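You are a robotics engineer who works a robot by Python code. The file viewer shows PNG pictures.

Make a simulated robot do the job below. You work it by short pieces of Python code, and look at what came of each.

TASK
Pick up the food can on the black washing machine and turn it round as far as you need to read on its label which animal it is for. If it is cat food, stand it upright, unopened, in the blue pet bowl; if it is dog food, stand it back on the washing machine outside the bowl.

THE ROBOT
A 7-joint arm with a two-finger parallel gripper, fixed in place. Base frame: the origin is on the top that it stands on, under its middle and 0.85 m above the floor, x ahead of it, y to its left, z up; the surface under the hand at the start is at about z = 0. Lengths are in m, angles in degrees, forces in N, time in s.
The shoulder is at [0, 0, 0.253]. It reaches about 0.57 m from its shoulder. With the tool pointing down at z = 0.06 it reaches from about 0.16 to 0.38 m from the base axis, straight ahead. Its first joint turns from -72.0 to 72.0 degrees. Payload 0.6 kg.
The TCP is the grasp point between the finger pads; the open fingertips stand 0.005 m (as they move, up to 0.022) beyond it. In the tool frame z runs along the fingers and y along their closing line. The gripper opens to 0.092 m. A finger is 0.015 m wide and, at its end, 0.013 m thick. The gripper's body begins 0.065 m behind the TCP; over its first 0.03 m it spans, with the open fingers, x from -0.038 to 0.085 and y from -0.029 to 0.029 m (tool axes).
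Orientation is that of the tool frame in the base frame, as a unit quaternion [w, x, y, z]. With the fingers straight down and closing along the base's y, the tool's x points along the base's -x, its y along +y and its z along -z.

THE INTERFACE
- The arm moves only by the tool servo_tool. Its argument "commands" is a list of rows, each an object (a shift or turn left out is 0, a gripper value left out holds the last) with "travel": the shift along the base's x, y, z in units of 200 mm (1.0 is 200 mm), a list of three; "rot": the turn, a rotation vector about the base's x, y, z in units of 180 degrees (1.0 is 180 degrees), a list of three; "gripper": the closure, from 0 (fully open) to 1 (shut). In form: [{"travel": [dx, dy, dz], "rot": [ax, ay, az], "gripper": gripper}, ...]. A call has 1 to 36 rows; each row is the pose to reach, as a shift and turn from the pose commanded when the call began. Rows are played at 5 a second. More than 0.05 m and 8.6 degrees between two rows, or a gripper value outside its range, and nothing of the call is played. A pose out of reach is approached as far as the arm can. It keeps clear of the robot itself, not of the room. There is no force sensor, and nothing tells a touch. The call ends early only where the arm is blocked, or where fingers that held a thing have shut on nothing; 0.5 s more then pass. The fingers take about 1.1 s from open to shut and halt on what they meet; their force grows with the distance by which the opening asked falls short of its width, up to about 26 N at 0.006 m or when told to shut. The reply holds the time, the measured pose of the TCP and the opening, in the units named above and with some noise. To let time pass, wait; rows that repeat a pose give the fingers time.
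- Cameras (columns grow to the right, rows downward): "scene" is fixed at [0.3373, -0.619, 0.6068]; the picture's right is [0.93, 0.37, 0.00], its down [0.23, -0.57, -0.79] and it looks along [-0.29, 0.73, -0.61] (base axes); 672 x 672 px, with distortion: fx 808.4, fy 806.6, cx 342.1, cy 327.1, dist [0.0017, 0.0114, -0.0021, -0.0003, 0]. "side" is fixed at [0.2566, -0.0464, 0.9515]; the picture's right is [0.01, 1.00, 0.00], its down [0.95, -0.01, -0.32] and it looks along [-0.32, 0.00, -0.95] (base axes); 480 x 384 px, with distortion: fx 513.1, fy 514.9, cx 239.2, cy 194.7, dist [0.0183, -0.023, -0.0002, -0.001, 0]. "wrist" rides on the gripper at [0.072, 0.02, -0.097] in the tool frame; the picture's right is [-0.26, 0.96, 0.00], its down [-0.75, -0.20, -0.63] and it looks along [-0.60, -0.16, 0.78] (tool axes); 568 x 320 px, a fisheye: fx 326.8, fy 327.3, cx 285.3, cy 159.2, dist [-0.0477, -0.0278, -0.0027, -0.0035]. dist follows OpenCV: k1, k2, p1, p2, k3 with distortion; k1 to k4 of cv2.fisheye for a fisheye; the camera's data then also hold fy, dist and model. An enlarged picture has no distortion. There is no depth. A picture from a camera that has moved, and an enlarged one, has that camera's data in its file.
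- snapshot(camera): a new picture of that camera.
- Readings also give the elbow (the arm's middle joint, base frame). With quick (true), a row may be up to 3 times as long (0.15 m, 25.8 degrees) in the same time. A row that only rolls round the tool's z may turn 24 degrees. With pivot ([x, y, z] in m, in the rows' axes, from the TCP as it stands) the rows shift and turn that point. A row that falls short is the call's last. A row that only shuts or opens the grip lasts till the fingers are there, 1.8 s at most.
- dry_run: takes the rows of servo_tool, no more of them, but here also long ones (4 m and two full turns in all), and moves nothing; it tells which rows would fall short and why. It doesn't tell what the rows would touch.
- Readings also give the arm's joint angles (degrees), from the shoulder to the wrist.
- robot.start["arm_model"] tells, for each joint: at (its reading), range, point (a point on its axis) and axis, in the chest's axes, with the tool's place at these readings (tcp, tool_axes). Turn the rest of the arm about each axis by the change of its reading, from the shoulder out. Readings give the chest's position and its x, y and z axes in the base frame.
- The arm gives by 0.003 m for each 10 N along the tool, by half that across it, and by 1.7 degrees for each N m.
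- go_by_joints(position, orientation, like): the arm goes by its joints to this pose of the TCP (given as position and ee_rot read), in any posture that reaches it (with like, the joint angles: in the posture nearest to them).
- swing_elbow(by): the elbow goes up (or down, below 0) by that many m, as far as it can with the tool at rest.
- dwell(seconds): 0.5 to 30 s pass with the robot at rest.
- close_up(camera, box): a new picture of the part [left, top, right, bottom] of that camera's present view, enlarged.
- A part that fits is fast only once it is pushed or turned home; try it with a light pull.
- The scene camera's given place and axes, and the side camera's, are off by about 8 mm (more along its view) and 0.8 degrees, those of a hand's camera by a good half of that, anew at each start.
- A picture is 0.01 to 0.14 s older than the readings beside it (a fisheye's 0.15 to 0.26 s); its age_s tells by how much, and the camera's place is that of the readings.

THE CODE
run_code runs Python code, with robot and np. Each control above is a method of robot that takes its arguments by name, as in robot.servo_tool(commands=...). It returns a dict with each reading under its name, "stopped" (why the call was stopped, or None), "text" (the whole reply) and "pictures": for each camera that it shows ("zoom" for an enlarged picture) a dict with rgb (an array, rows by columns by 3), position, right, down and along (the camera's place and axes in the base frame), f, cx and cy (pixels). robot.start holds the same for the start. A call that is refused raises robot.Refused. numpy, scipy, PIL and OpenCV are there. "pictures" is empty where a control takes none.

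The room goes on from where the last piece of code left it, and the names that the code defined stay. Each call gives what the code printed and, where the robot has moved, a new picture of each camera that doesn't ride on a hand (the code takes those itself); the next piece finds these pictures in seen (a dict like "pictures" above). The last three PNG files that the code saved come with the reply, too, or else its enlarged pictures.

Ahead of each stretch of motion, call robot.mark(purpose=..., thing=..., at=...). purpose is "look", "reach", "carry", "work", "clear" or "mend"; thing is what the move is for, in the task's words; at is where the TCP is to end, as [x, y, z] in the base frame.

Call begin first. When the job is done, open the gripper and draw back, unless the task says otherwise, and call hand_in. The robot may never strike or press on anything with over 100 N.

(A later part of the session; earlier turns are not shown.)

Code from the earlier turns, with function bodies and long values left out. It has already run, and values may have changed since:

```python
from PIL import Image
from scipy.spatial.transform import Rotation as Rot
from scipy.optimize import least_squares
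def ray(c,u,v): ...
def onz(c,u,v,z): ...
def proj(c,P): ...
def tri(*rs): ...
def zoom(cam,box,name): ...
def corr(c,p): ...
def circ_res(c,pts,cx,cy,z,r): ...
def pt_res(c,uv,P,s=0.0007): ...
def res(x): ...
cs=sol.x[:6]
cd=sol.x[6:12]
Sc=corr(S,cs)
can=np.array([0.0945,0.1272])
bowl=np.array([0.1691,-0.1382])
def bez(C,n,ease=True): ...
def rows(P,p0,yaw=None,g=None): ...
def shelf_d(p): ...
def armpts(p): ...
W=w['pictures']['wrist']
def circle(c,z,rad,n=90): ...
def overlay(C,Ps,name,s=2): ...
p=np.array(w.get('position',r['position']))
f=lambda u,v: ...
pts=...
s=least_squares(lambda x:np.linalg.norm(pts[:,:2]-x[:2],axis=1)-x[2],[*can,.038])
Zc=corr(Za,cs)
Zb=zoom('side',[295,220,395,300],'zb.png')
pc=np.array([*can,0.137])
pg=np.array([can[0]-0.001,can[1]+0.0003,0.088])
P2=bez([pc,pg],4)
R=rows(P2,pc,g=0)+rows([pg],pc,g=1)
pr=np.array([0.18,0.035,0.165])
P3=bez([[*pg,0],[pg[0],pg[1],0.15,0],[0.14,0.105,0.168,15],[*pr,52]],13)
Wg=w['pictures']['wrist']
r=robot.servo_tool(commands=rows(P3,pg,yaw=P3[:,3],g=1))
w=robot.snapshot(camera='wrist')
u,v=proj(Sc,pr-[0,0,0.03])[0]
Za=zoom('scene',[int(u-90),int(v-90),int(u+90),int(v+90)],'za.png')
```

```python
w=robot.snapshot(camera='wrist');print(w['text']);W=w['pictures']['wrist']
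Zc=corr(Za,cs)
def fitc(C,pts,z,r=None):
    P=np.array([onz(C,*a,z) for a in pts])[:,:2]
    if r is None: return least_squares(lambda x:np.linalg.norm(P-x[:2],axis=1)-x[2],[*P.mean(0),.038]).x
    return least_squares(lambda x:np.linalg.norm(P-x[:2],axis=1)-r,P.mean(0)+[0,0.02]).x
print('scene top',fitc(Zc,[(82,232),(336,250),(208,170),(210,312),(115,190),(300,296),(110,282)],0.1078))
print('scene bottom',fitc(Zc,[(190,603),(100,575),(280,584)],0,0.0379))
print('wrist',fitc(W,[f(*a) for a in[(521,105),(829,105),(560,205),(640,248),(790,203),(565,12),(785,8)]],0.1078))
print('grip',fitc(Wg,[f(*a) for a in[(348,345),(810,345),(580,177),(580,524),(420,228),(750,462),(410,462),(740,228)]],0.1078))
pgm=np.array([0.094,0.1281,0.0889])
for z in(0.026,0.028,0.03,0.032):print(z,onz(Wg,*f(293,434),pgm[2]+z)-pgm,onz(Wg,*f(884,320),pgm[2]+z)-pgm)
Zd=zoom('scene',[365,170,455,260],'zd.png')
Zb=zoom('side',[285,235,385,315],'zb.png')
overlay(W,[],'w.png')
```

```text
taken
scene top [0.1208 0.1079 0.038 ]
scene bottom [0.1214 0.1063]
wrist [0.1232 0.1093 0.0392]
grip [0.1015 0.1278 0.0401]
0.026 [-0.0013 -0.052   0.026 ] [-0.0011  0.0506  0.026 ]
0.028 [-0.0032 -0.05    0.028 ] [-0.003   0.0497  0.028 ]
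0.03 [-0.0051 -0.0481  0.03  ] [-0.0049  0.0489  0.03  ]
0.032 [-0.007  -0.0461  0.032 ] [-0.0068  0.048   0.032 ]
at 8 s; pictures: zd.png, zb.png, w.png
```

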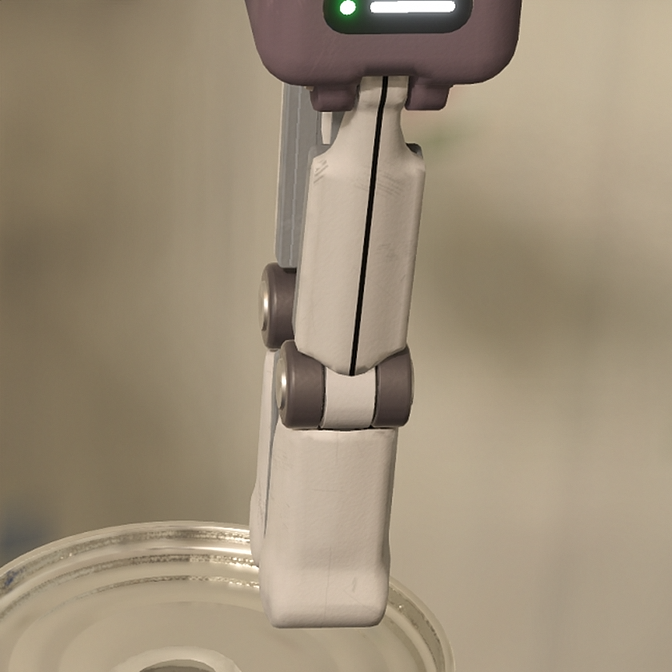

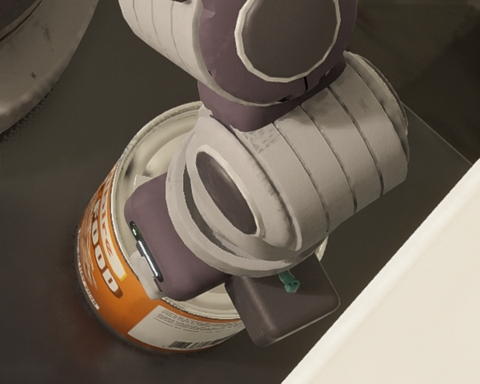

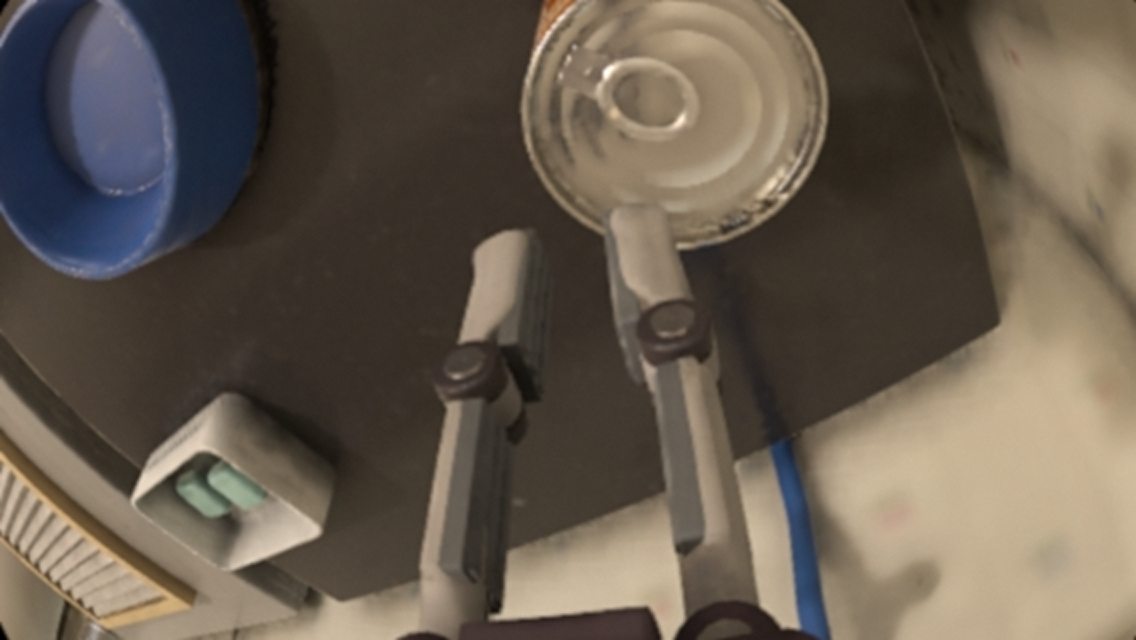

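```python
def Rq(q):return Rot.from_quat([q[1],q[2],q[3],q[0]]).as_matrix()
r_now=r
# nominal wrist camera in tool frame
Rn=Rq(r['ee_rot']);pn=np.array(r['position'])
WT=dict(W);WT['position']=Rn.T@(W['position']-pn)
for k in('right','down','along'):WT[k]=Rn.T@W[k]
print(WT['position'])
def wcam(e,p,q):
    c=corr(WT,e);R=Rq(q);c['position']=np.array(p)+R@c['position']
    for k in('right','down','along'):c[k]=R@c[k]
    return c
V=[([0.0951,0.1271,0.1376],[0,.001,1,-.001],[(407,205),(748,205),(577,55),(577,353),(460,93),(700,307),(457,310),(697,97)]),
([0.094,0.1281,0.0889],[0,.001,1,0],[(348,345),(810,345),(580,177),(580,524),(420,228),(750,462),(410,462),(740,228)]),
(pn,r['ee_rot'],[(521,105),(829,105),(560,205),(640,248),(790,203),(565,12),(785,8)])]
def res2(x):
    e=x[:6];o=list(e[:3]/0.004)+list(e[3:]/np.radians(.4))
    for i,(p,q,pts) in enumerate(V):
        o+=circ_res(wcam(e,p,q),[f(*a) for a in pts],x[6+2*i],x[7+2*i],x[12],x[13])
    o+=list((x[6:8]-can)/0.002)+list((x[10:12]-[0.121,0.107])/0.002)+[(x[12]-.1078)/.001,(x[13]-.0379)/.0003]
    c=corr(WT,e)
    o+=pt_res(c,f(243,473),[x[14],-x[15],x[16]])+pt_res(c,f(956,344),[x[14],x[15],x[16]])+[(x[14]-.009)/.001,(x[15]-.0566)/.001,(x[16]+.034)/.0015]
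    return np.array(o)
s2=least_squares(res2,np.r_[np.zeros(6),can,can,.121,.107,.1078,.0379,.009,.0566,-.034],x_scale=.01)
print(s2.x,np.sqrt(np.mean(s2.fun**2)));ew=s2.x[:6]
cT=corr(WT,ew)
def onx(uv,x=0.0075):
    o,d=ray(cT,*f(*uv));return o+d*(x-o[0])/d[0]
for nm,uv in dict(padtip=(818,222),prox_lo=(908,378),prox_hi=(790,538),knuckle=(956,344)).items():print('open',nm,onx(uv))
for nm,uv in dict(padtip=(650,208),padtop=(678,318),prox_lo=(706,352),prox_hi=(700,532),knuckle=(732,310)).items():print('mid',nm,onx(uv))
for nm,uv in dict(padtip=(773,208),prox_lo=(845,360),prox_hi=(762,530),knuckle=(884,320)).items():print('grip',nm,onx(uv))
Image.fromarray(Wg['rgb'][60:300,330:500]).resize((680,960),Image.BICUBIC).save('a.png')
Ze=zoom('wrist',[190,80,400,320],'ze.png')
```

```text
[ 0.0723  0.0185 -0.0973]
[-0.0001 -0.0001  0.0035  0.0046  0.0029 -0.0022  0.0924  0.1276  0.0946  0.1281  0.1218  0.1077  0.1078  0.038   0.0087  0.0565 -0.0346] 0.4513470161656862
open padtip [0.0075 0.0465 0.0031]
open prox_lo [ 0.0075  0.0474 -0.0377]
open prox_hi [ 0.0075  0.026  -0.0571]
open knuckle [ 0.0075  0.0571 -0.0339]
mid padtip [0.0075 0.0168 0.0203]
mid padtop [ 0.0075  0.0178 -0.0152]
mid prox_lo [ 0.0075  0.0208 -0.024 ]
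mid prox_hi [ 0.0075  0.016  -0.0538]
mid knuckle [ 0.0075  0.0263 -0.016 ]
grip padtip [0.0075 0.0399 0.0108]
grip prox_lo [ 0.0075  0.0398 -0.0317]
grip prox_hi [ 0.0075  0.023  -0.0552]
grip knuckle [ 0.0075  0.0482 -0.0256]
at 8 s; pictures: a.png, ze.png
```

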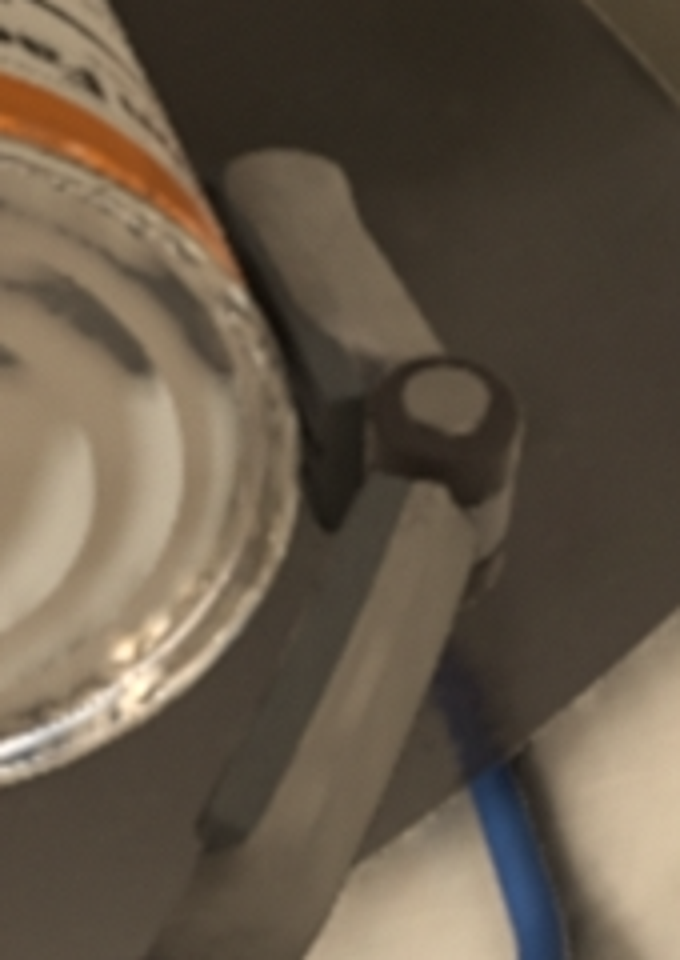

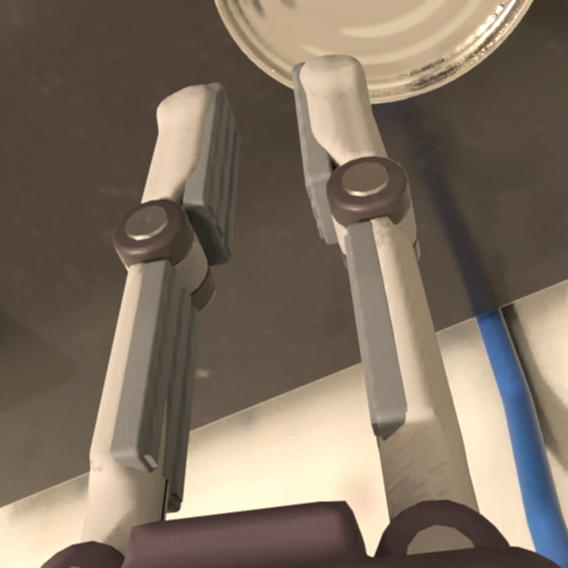

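```python
can2=np.array([0.1214,0.1075])
pg2=np.array([*can2,0.0795])
Pa=np.array([pn+(np.r_[can2,0]-np.r_[pn[:2],0])*a+[0,0,z-pn[2]] for a,z in[(.08,.1603),(.25,.159),(.48,.1565),(.72,.152),(.9,.145),(.99,.135),(1,.121),(1,.106),(1,.093),(1,.084),(1,.0795)]])
R=rows(Pa,pn,g=0)
print(robot.dry_run(commands=R)['text'])
robot.mark(purpose='mend',thing='food can: grip it anew after it slipped',at=[*map(float,pg2)])
r=robot.servo_tool(commands=R+rows([pg2],pn,g=1));print(r['text'])
w=robot.snapshot(camera='wrist');Wg2=w['pictures']['wrist'];rg2=r
C=wcam(ew,r['position'],r['ee_rot']);C['rgb']=Wg2['rgb']
overlay(C,[circle(r['position'],0.1078,0.038)],'w.png')
u,v=proj(Sc,pg2)[0]
Zg2=zoom('scene',[int(u-80),int(v-80),int(u+80),int(v+80)],'za.png')
Ze=zoom('wrist',[340,80,500,280],'ze.png')
```

```text
every row is in reach
time: 12.2
position: [0.1208, 0.1085, 0.081]
ee_rot: [-0.001, -0.212, 0.977, -0.001]
finger_gap: 0.0748
joint angles: [-16.4, 16.1, 29.3, 143.3, 8.5, 22.5, 17.0]
elbow: [0.066, 0.0322, 0.4292]
joints allow a turn about the tool's z of: [150.0, -180.0]
chest position: [0.0007, -0.0001, 0.2538]
chest axes: [[1.0, 0.0, 0.0], [0.0, 1.0, 0.0], [0.0, 0.0, 1.0]]
at 12 s; pictures: scene, side, w.png, za.png, ze.png
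```

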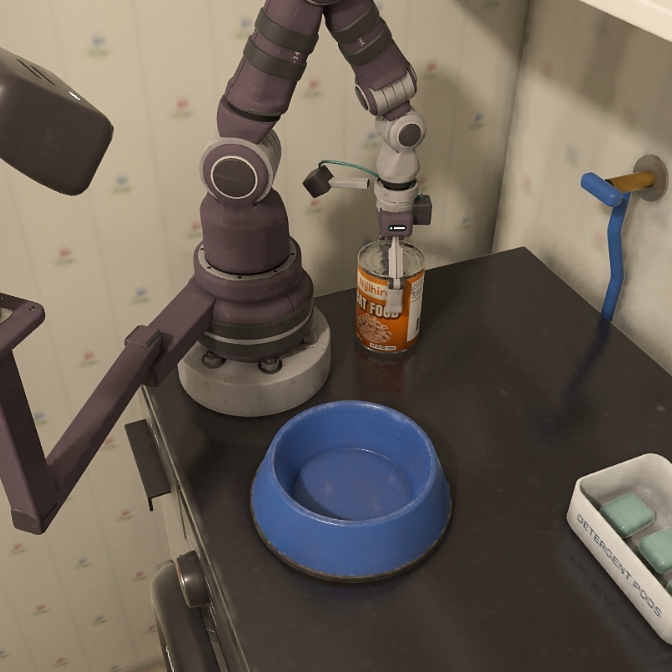

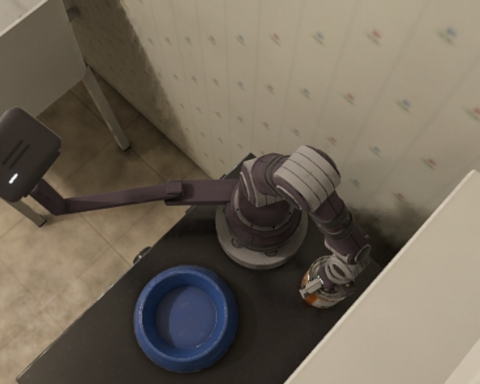

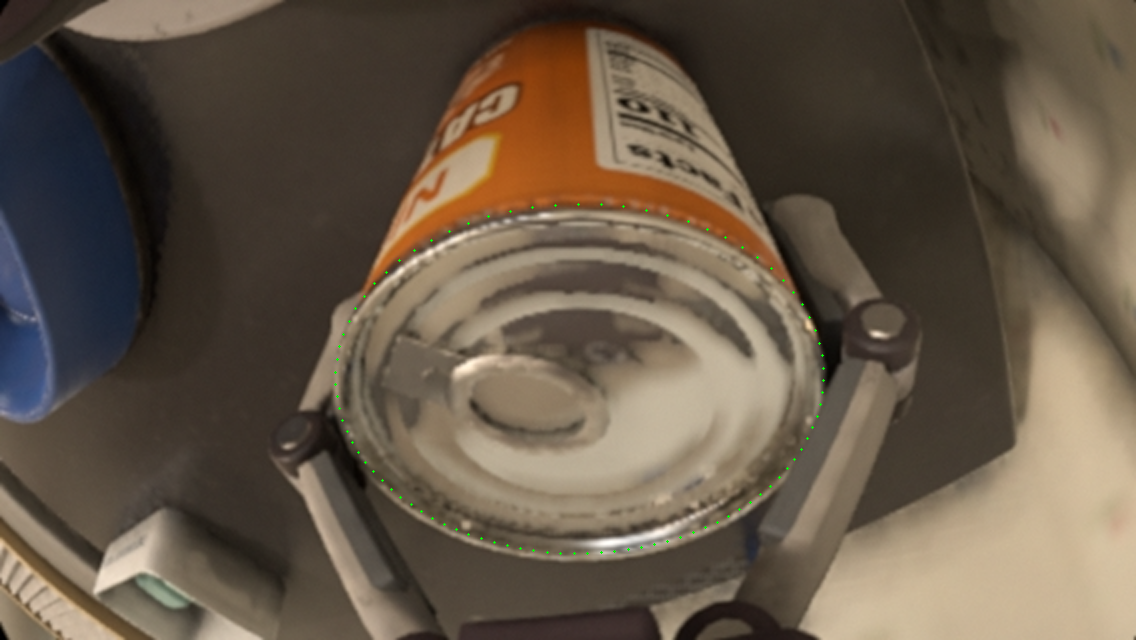

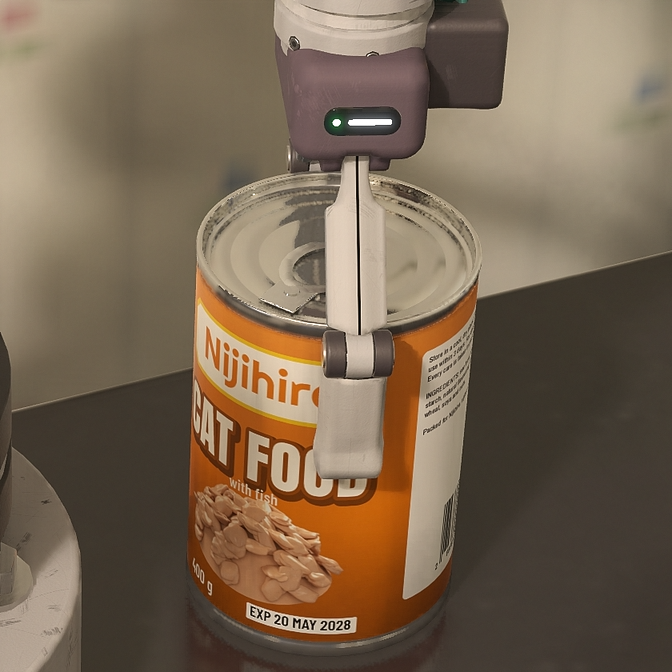

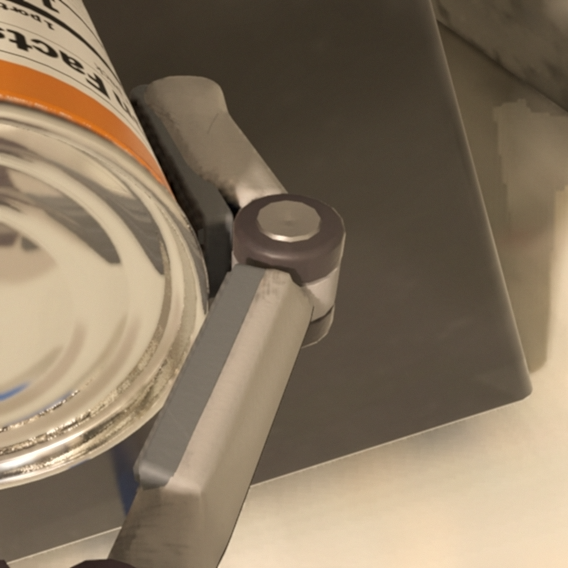

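```python
pl=pg2+[0,0,0.02]
robot.mark(purpose='mend',thing='food can: lift it a little to check the new grip',at=[*map(float,pl)])
r=robot.servo_tool(commands=rows(bez([pg2,pl],5),pg2));print(r['text'])
w=robot.snapshot(camera='wrist');Wl=w['pictures']['wrist']
C=wcam(ew,rg2['position'],rg2['ee_rot']);C['rgb']=Wl['rgb']
overlay(C,[circle(rg2['position'],0.1078,0.038)],'w.png')
Zl=zoom('scene',[int(u-80),int(v-80),int(u+80),int(v+80)],'za.png')
```

```text
time: 13.8
position: [0.1202, 0.1079, 0.0996]
ee_rot: [-0.001, -0.212, 0.977, -0.001]
finger_gap: 0.0748
joint angles: [-14.9, 9.0, 29.6, 142.6, 5.2, 29.6, 17.0]
elbow: [0.0442, 0.0206, 0.4371]
joints allow a turn about the tool's z of: [150.0, -180.0]
chest position: [0.0007, -0.0001, 0.2538]
chest axes: [[1.0, 0.0, 0.0], [0.0, 1.0, 0.0], [0.0, 0.0, 1.0]]
at 14 s; pictures: scene, side, w.png, za.png
```

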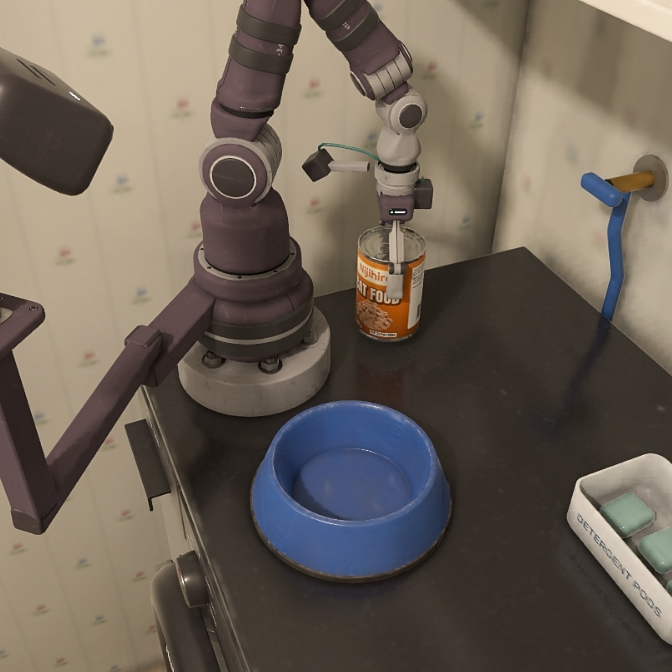

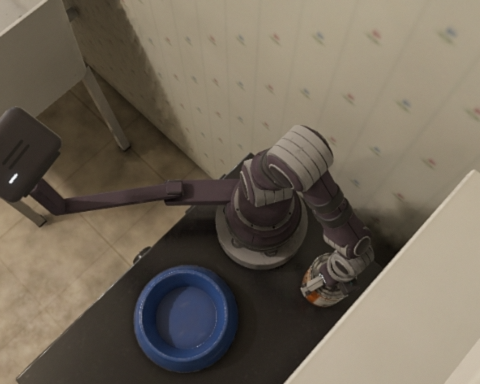

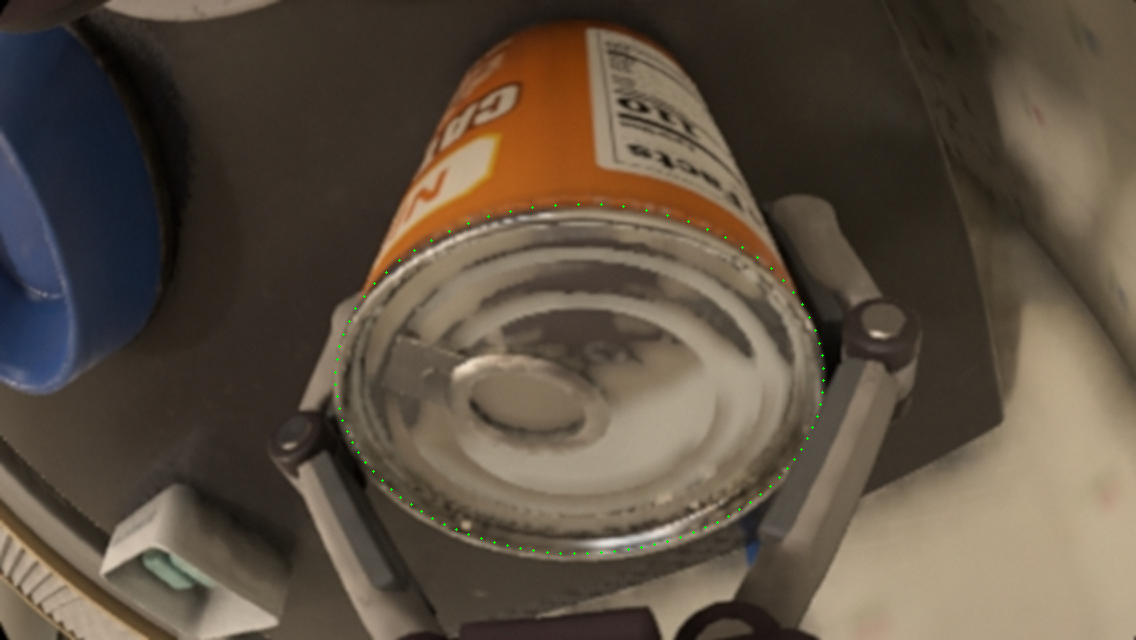

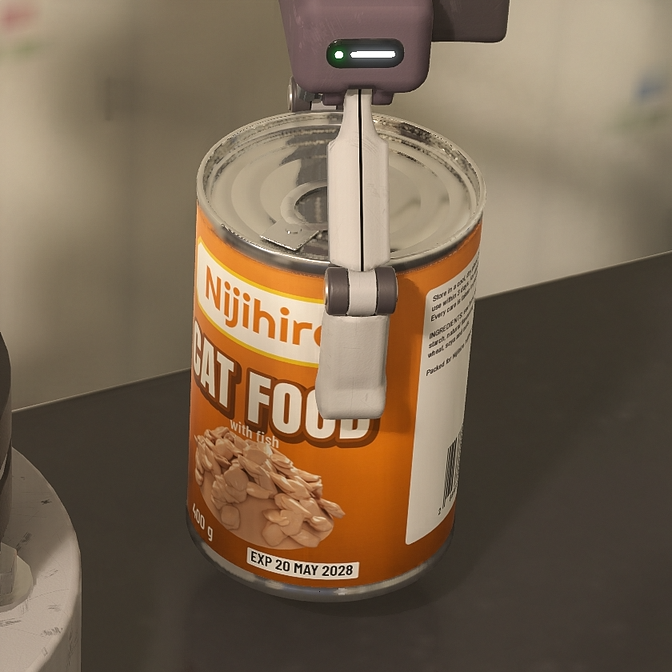

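```python
Zb=zoom('side',[110,256,270,384],'zb.png')
overlay(corr(Zb,cd),[circle(bowl,0.0533,0.071),circle(bowl,0.0073,0.0551),circle(bowl,0.002,0.0952)],'zb.png')
Zs=zoom('scene',[235,375,465,605],'zs.png')
overlay(corr(Zs,cs),[circle(bowl,0.0533,0.071),circle(bowl,0.0073,0.0551),circle(bowl,0.002,0.0952)],'zs.png',s=1)
ph=np.array([bowl[0]+0.0007,bowl[1]-0.0005,0.143])
P4=bez([[*pl,0],[0.13,0.10,0.15,2],[0.185,0.035,0.158,14],[0.18,-0.125,0.168,28],[*ph,28]],20)
for p in P4:print(p,round(np.hypot(*p[:2]),3),'to bowl',round(np.linalg.norm(p[:2]-bowl),3),'bottom',round(p[2]-0.081,3),round(min(shelf_d(a) for a in armpts(p[:3])),3))
PP=np.r_[P4,[[*ph[:2],0.11,28],[*ph[:2],0.086,28]]]
print(robot.dry_run(commands=rows(PP,pl,yaw=PP[:,3]))['text'])
```

```text
[0.1224 0.1065 0.1043 0.2336] 0.162 to bowl 0.249 bottom 0.023 0.107
[0.1246 0.1041 0.1115 0.7528] 0.162 to bowl 0.246 bottom 0.03 0.107
[0.1285 0.0992 0.1198 1.6828] 0.162 to bowl 0.241 bottom 0.039 0.105
[0.1338 0.0912 0.1279 3.0515] 0.162 to bowl 0.232 bottom 0.047 0.104
[0.1399 0.0802 0.135  4.7747] 0.161 to bowl 0.22 bottom 0.054 0.103
[0.1462 0.0666 0.141  6.7375] 0.161 to bowl 0.206 bottom 0.06 0.103
[0.1522 0.0511 0.1457 8.8433] 0.161 to bowl 0.19 bottom 0.065 0.103
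[ 0.1577  0.0341  0.1495 11.0187] 0.161 to bowl 0.173 bottom 0.069 0.106
[ 0.1626  0.016   0.1525 13.2071] 0.163 to bowl 0.154 bottom 0.072 0.11
[ 0.1666 -0.0027  0.1547 15.3625] 0.167 to bowl 0.136 bottom 0.074 0.114
[ 0.1699 -0.0215  0.1563 17.4459] 0.171 to bowl 0.117 bottom 0.075 0.121
[ 0.1724 -0.0403  0.1572 19.4233] 0.177 to bowl 0.098 bottom 0.076 0.129
[ 0.1741 -0.0585  0.1575 21.264 ] 0.184 to bowl 0.08 bottom 0.076 0.137
[ 0.175  -0.0758  0.1572 22.9397] 0.191 to bowl 0.063 bottom 0.076 0.147
[ 0.1753 -0.0919  0.1564 24.4236] 0.198 to bowl 0.047 bottom 0.075 0.156
[ 0.175  -0.1063  0.1549 25.6894] 0.205 to bowl 0.032 bottom 0.074 0.164
[ 0.1742 -0.1187  0.1528 26.7096] 0.211 to bowl 0.02 bottom 0.072 0.171
[ 0.1729 -0.1286  0.15   27.4533] 0.215 to bowl 0.01 bottom 0.069 0.176
[ 0.1713 -0.1354  0.1465 27.884 ] 0.218 to bowl 0.004 bottom 0.065 0.18
[ 0.1698 -0.1387  0.143  28.    ] 0.219 to bowl 0.001 bottom 0.062 0.182
every row is in reach
at 14 s; pictures: scene, side, zb.png, zs.png
```

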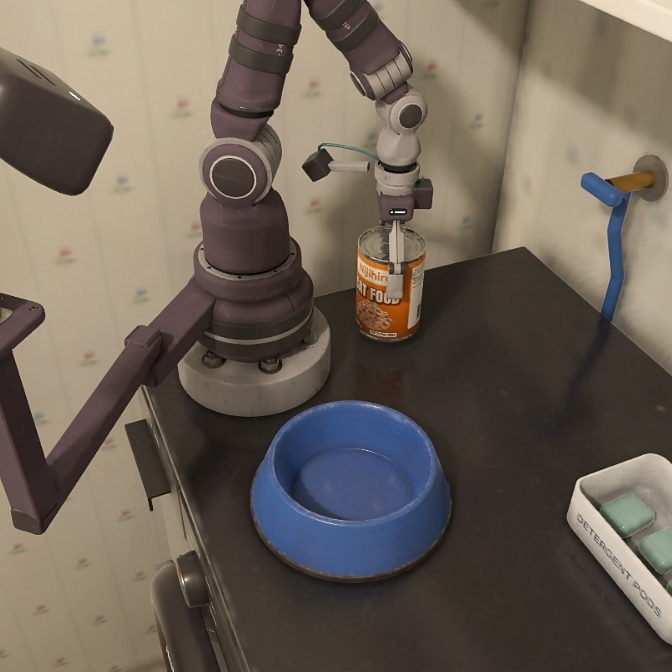

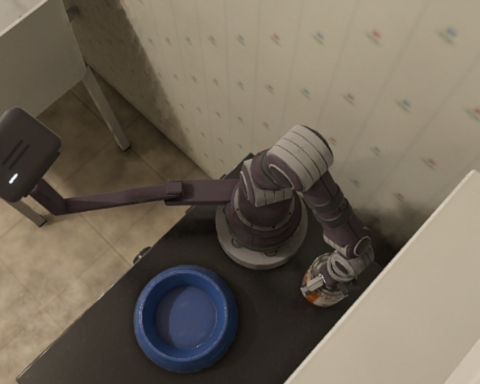

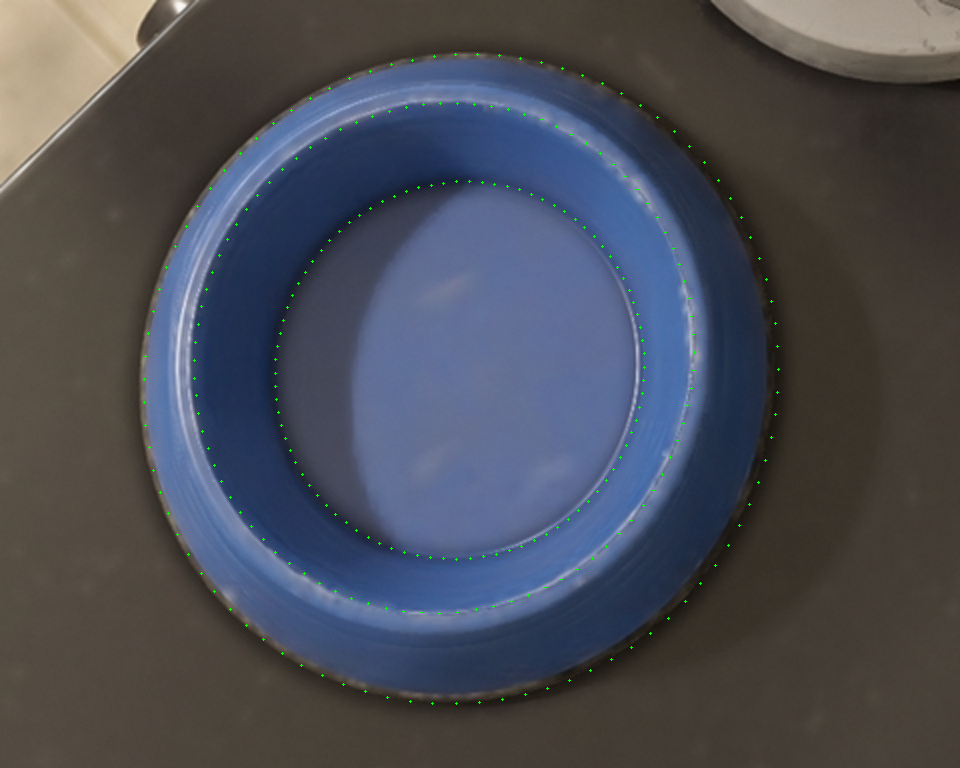

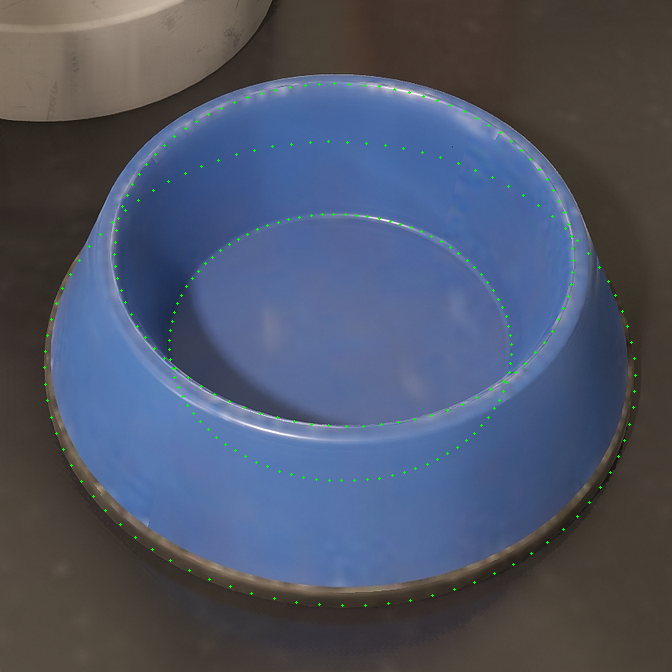

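```python
P4=bez([[*pl,0],[0.145,0.103,0.148,2],[0.21,0.04,0.158,14],[0.182,-0.125,0.168,28],[*ph,28]],21)
print(np.hypot(P4[:,0],P4[:,1]),min(min(shelf_d(a) for a in armpts(p[:3])) for p in P4))
R=rows(P4,pl,yaw=P4[:,3])
t=robot.dry_run(commands=R)['text'];print(t);assert 'every row is in reach' in t
robot.mark(purpose='carry',thing='food can (cat food) to the blue pet bowl',at=[float(ph[0]),float(ph[1]),0.087])
r=robot.servo_tool(commands=R);print(r['text'])
w=robot.snapshot(camera='wrist');Wl=w['pictures']['wrist']
C=wcam(ew,r['position'],r['ee_rot']);C['rgb']=Wl['rgb'];p=np.array(r['position'])
overlay(C,[circle(p,p[2]+0.0268,0.038),circle(bowl,0.0533,0.071),circle(bowl,0.0073,0.0551)],'w.png')
Zl=zoom('scene',[225,300,495,570],'za.png')
```

```text
[0.1635 0.1654 0.1676 0.1698 0.1716 0.1729 0.174  0.1752 0.1766 0.1786 0.1813 0.1848 0.1891 0.1939 0.199  0.2043 0.2092 0.2135 0.2168 0.2188 0.2192] 0.09620885737458261
every row is in reach
time: 18.5
position: [0.1708, -0.1392, 0.1431]
ee_rot: [0.0, -0.444, 0.896, 0.001]
finger_gap: 0.0748
joint angles: [28.5, 12.1, -12.9, 118.9, -4.2, 49.4, -90.7]
elbow: [0.0469, -0.036, 0.4327]
joints allow a turn about the tool's z of: [260.0, -80.0]
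chest position: [0.0007, -0.0001, 0.2538]
chest axes: [[1.0, 0.0, 0.0], [0.0, 1.0, 0.0], [0.0, 0.0, 1.0]]
at 18 s; pictures: scene, side, w.png, za.png
```

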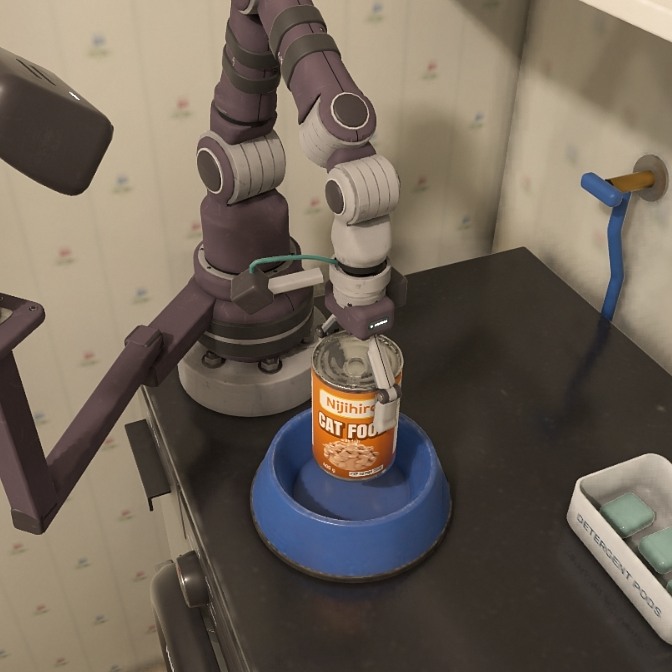

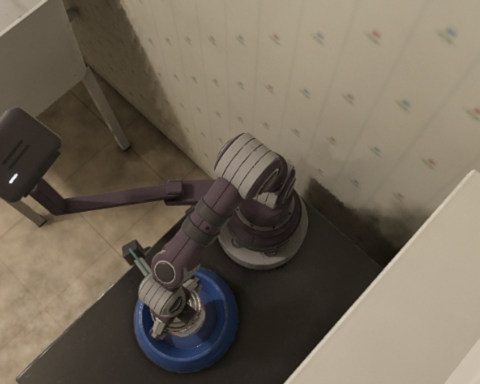

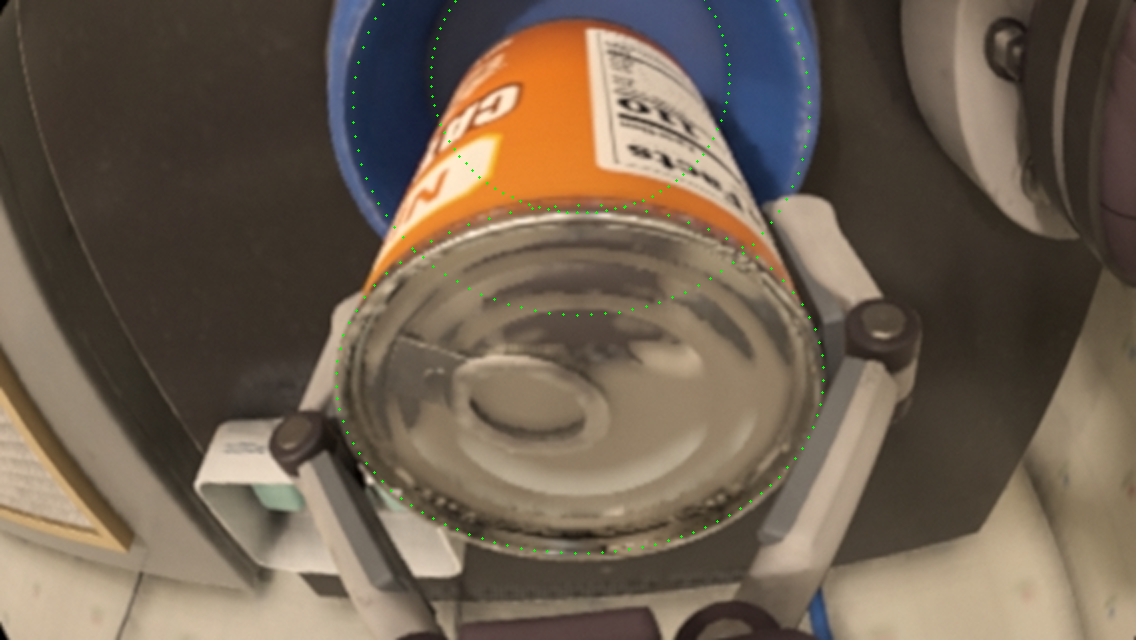

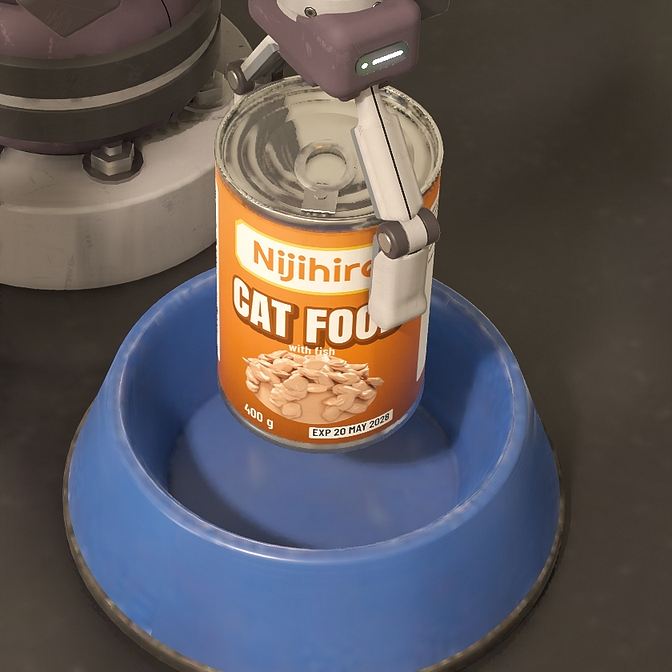

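```python
pd_=np.array([ph[0]-0.001,ph[1]+0.0005,0.0862])
P5=np.array([ph+(pd_-ph)*a for a in(.08,.25,.47,.68,.84,.94,1)])
robot.mark(purpose='carry',thing='food can (cat food) into the blue pet bowl',at=[*map(float,pd_)])
r=robot.servo_tool(commands=rows(P5,ph));print(r['text'])
w=robot.snapshot(camera='wrist');Wl=w['pictures']['wrist']
C=wcam(ew,r['position'],r['ee_rot']);C['rgb']=Wl['rgb'];p=np.array(r['position'])
overlay(C,[circle(p,p[2]+0.0268,0.038),circle(bowl,0.0073,0.0551)],'w.png')
Zl=zoom('scene',[225,330,495,600],'za.png')
```

```text
time: 20.3
position: [0.1679, -0.1388, 0.0914]
ee_rot: [0.0, -0.444, 0.896, 0.0]
finger_gap: 0.0748
joint angles: [29.6, 23.0, -12.7, 123.8, -6.0, 33.6, -90.8]
elbow: [0.0805, -0.0527, 0.4169]
joints allow a turn about the tool's z of: [260.0, -80.0]
chest position: [0.0007, -0.0001, 0.2538]
chest axes: [[1.0, 0.0, 0.0], [0.0, 1.0, 0.0], [0.0, 0.0, 1.0]]
at 20 s; pictures: scene, side, w.png, za.png
```

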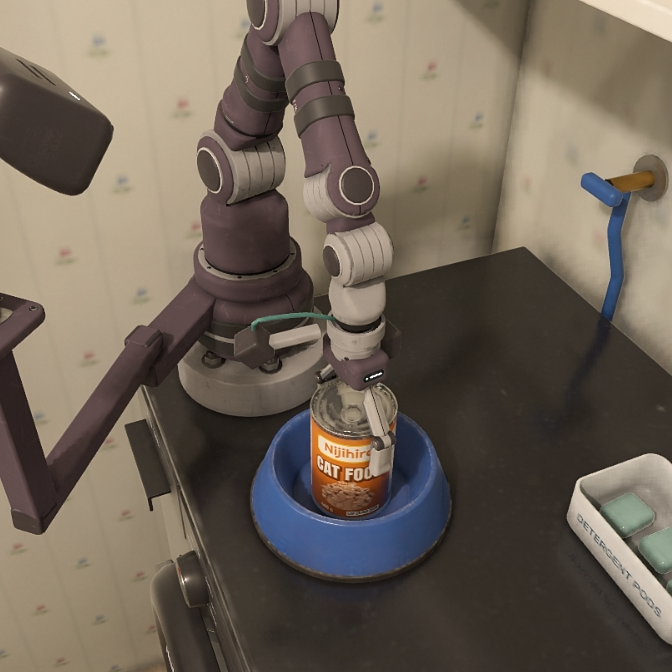

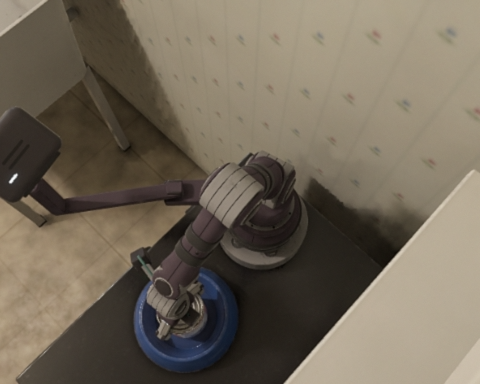

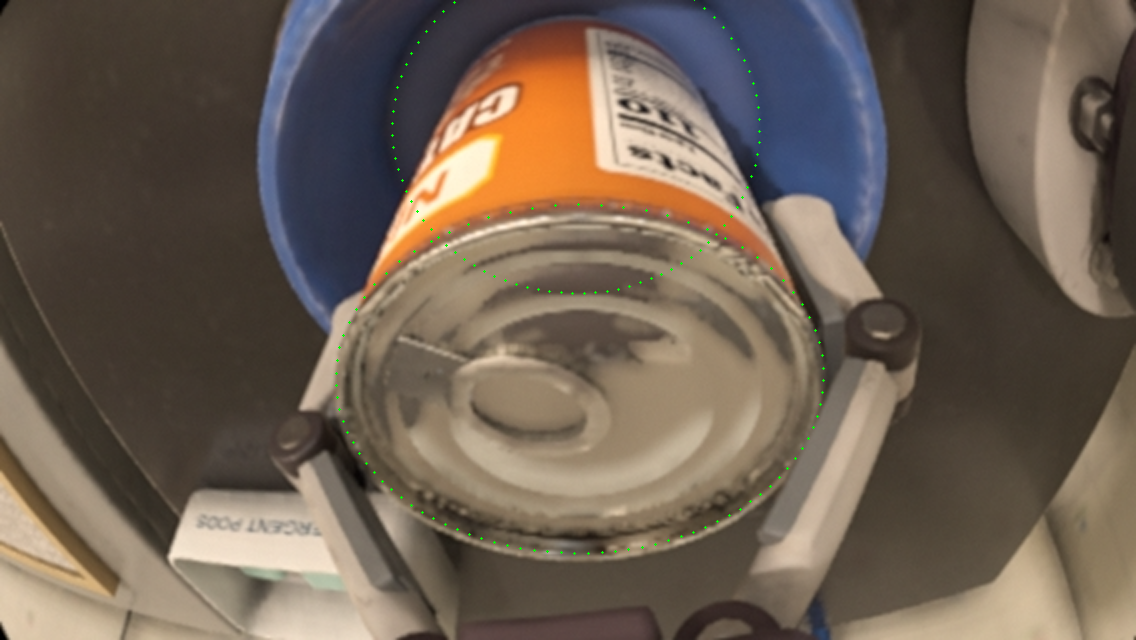

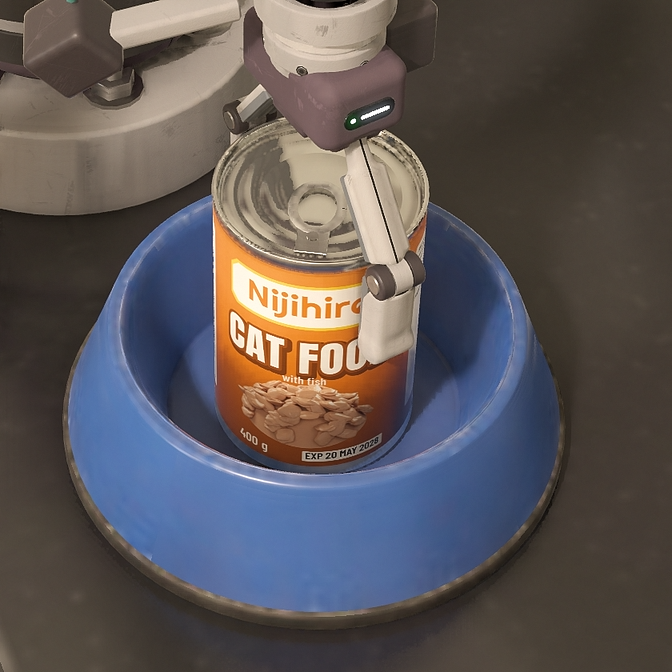

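```python
pe=pd_+[-0.0005,0,0.003];pu=np.array([pe[0],pe[1],0.215])
R=rows([pe],pd_)+rows([pe],pd_,g=0)+rows(bez([pe,pu],8),pd_,g=0)
robot.mark(purpose='clear',thing='food can in the blue pet bowl',at=[*map(float,pu)])
r=robot.servo_tool(commands=R);print(r['text'])
w=robot.snapshot(camera='wrist');Wl=w['pictures']['wrist']
C=wcam(ew,r['position'],r['ee_rot']);C['rgb']=Wl['rgb']
overlay(C,[circle(bowl,0.118,0.038)],'w.png')
Zl=zoom('scene',[225,330,495,600],'za.png')
overlay(corr(Zl,cs),[circle(bowl,0.118,0.038,40),circle(bowl,0.002,0.0952)],'za.png',s=1)
```

```text
time: 23.1
position: [0.1692, -0.1361, 0.2161]
ee_rot: [0.0, -0.444, 0.896, 0.0]
finger_gap: 0.0919
joint angles: [26.7, 2.4, -13.4, 107.1, -2.0, 70.5, -91.0]
elbow: [0.024, -0.0207, 0.4419]
joints allow a turn about the tool's z of: [260.0, -80.0]
chest position: [0.0007, -0.0001, 0.2538]
chest axes: [[1.0, 0.0, 0.0], [0.0, 1.0, 0.0], [0.0, 0.0, 1.0]]
at 23 s; pictures: scene, side, w.png, za.png
```

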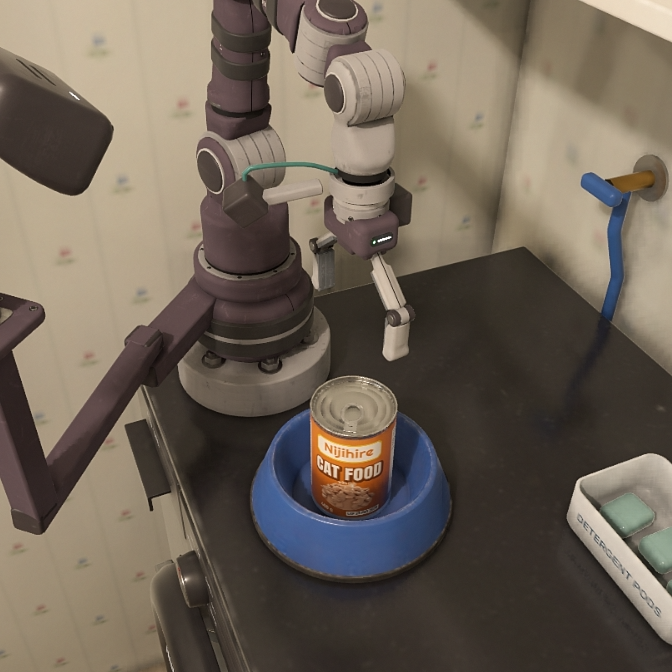

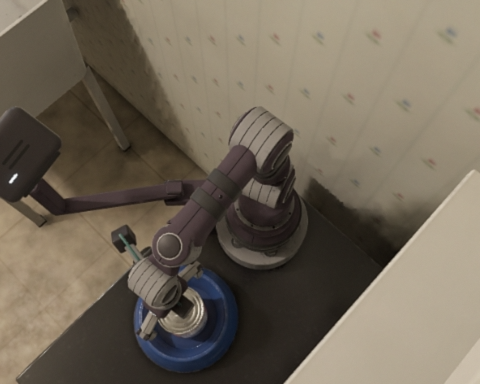

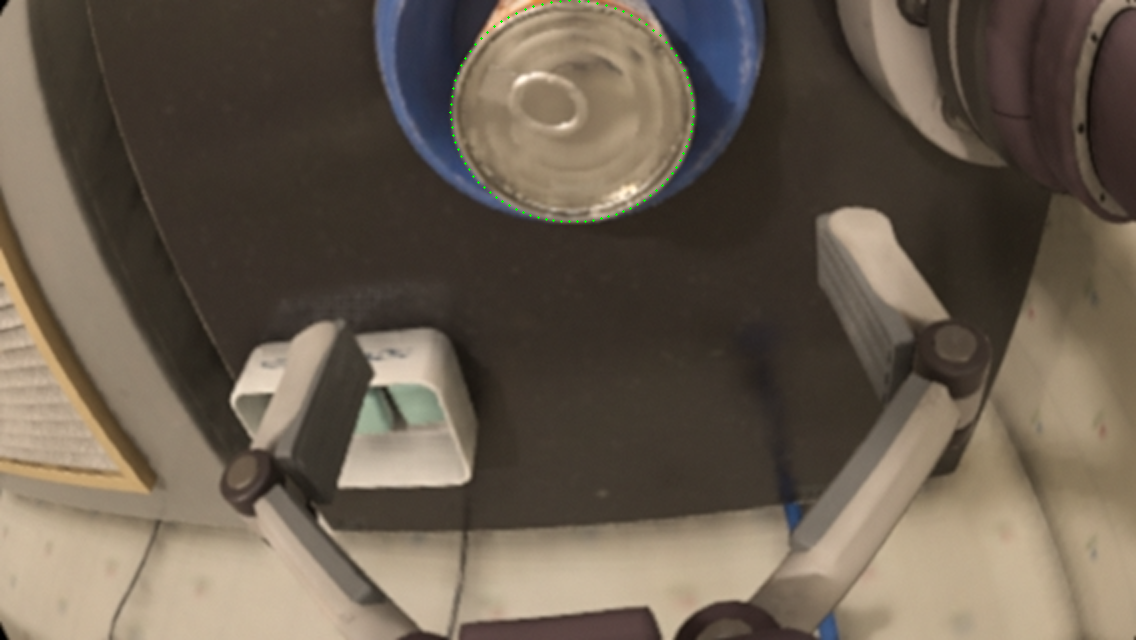

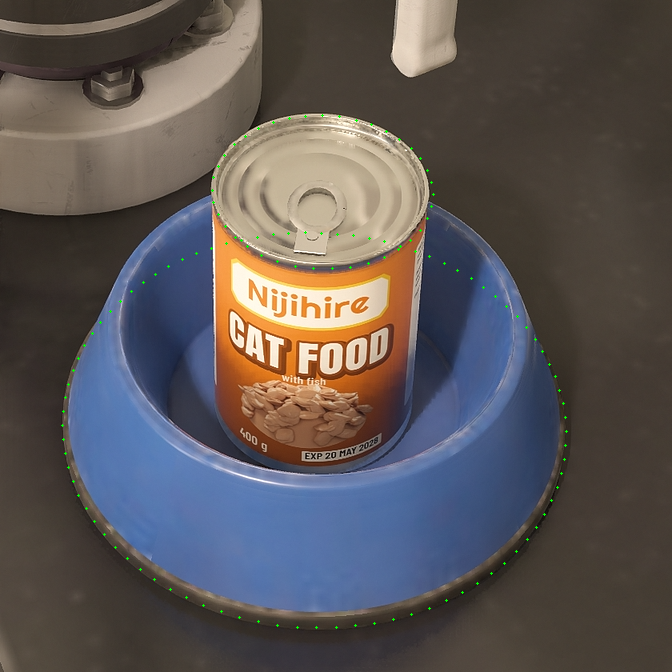

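Request:
hand_in()

```text
Handed in.
```

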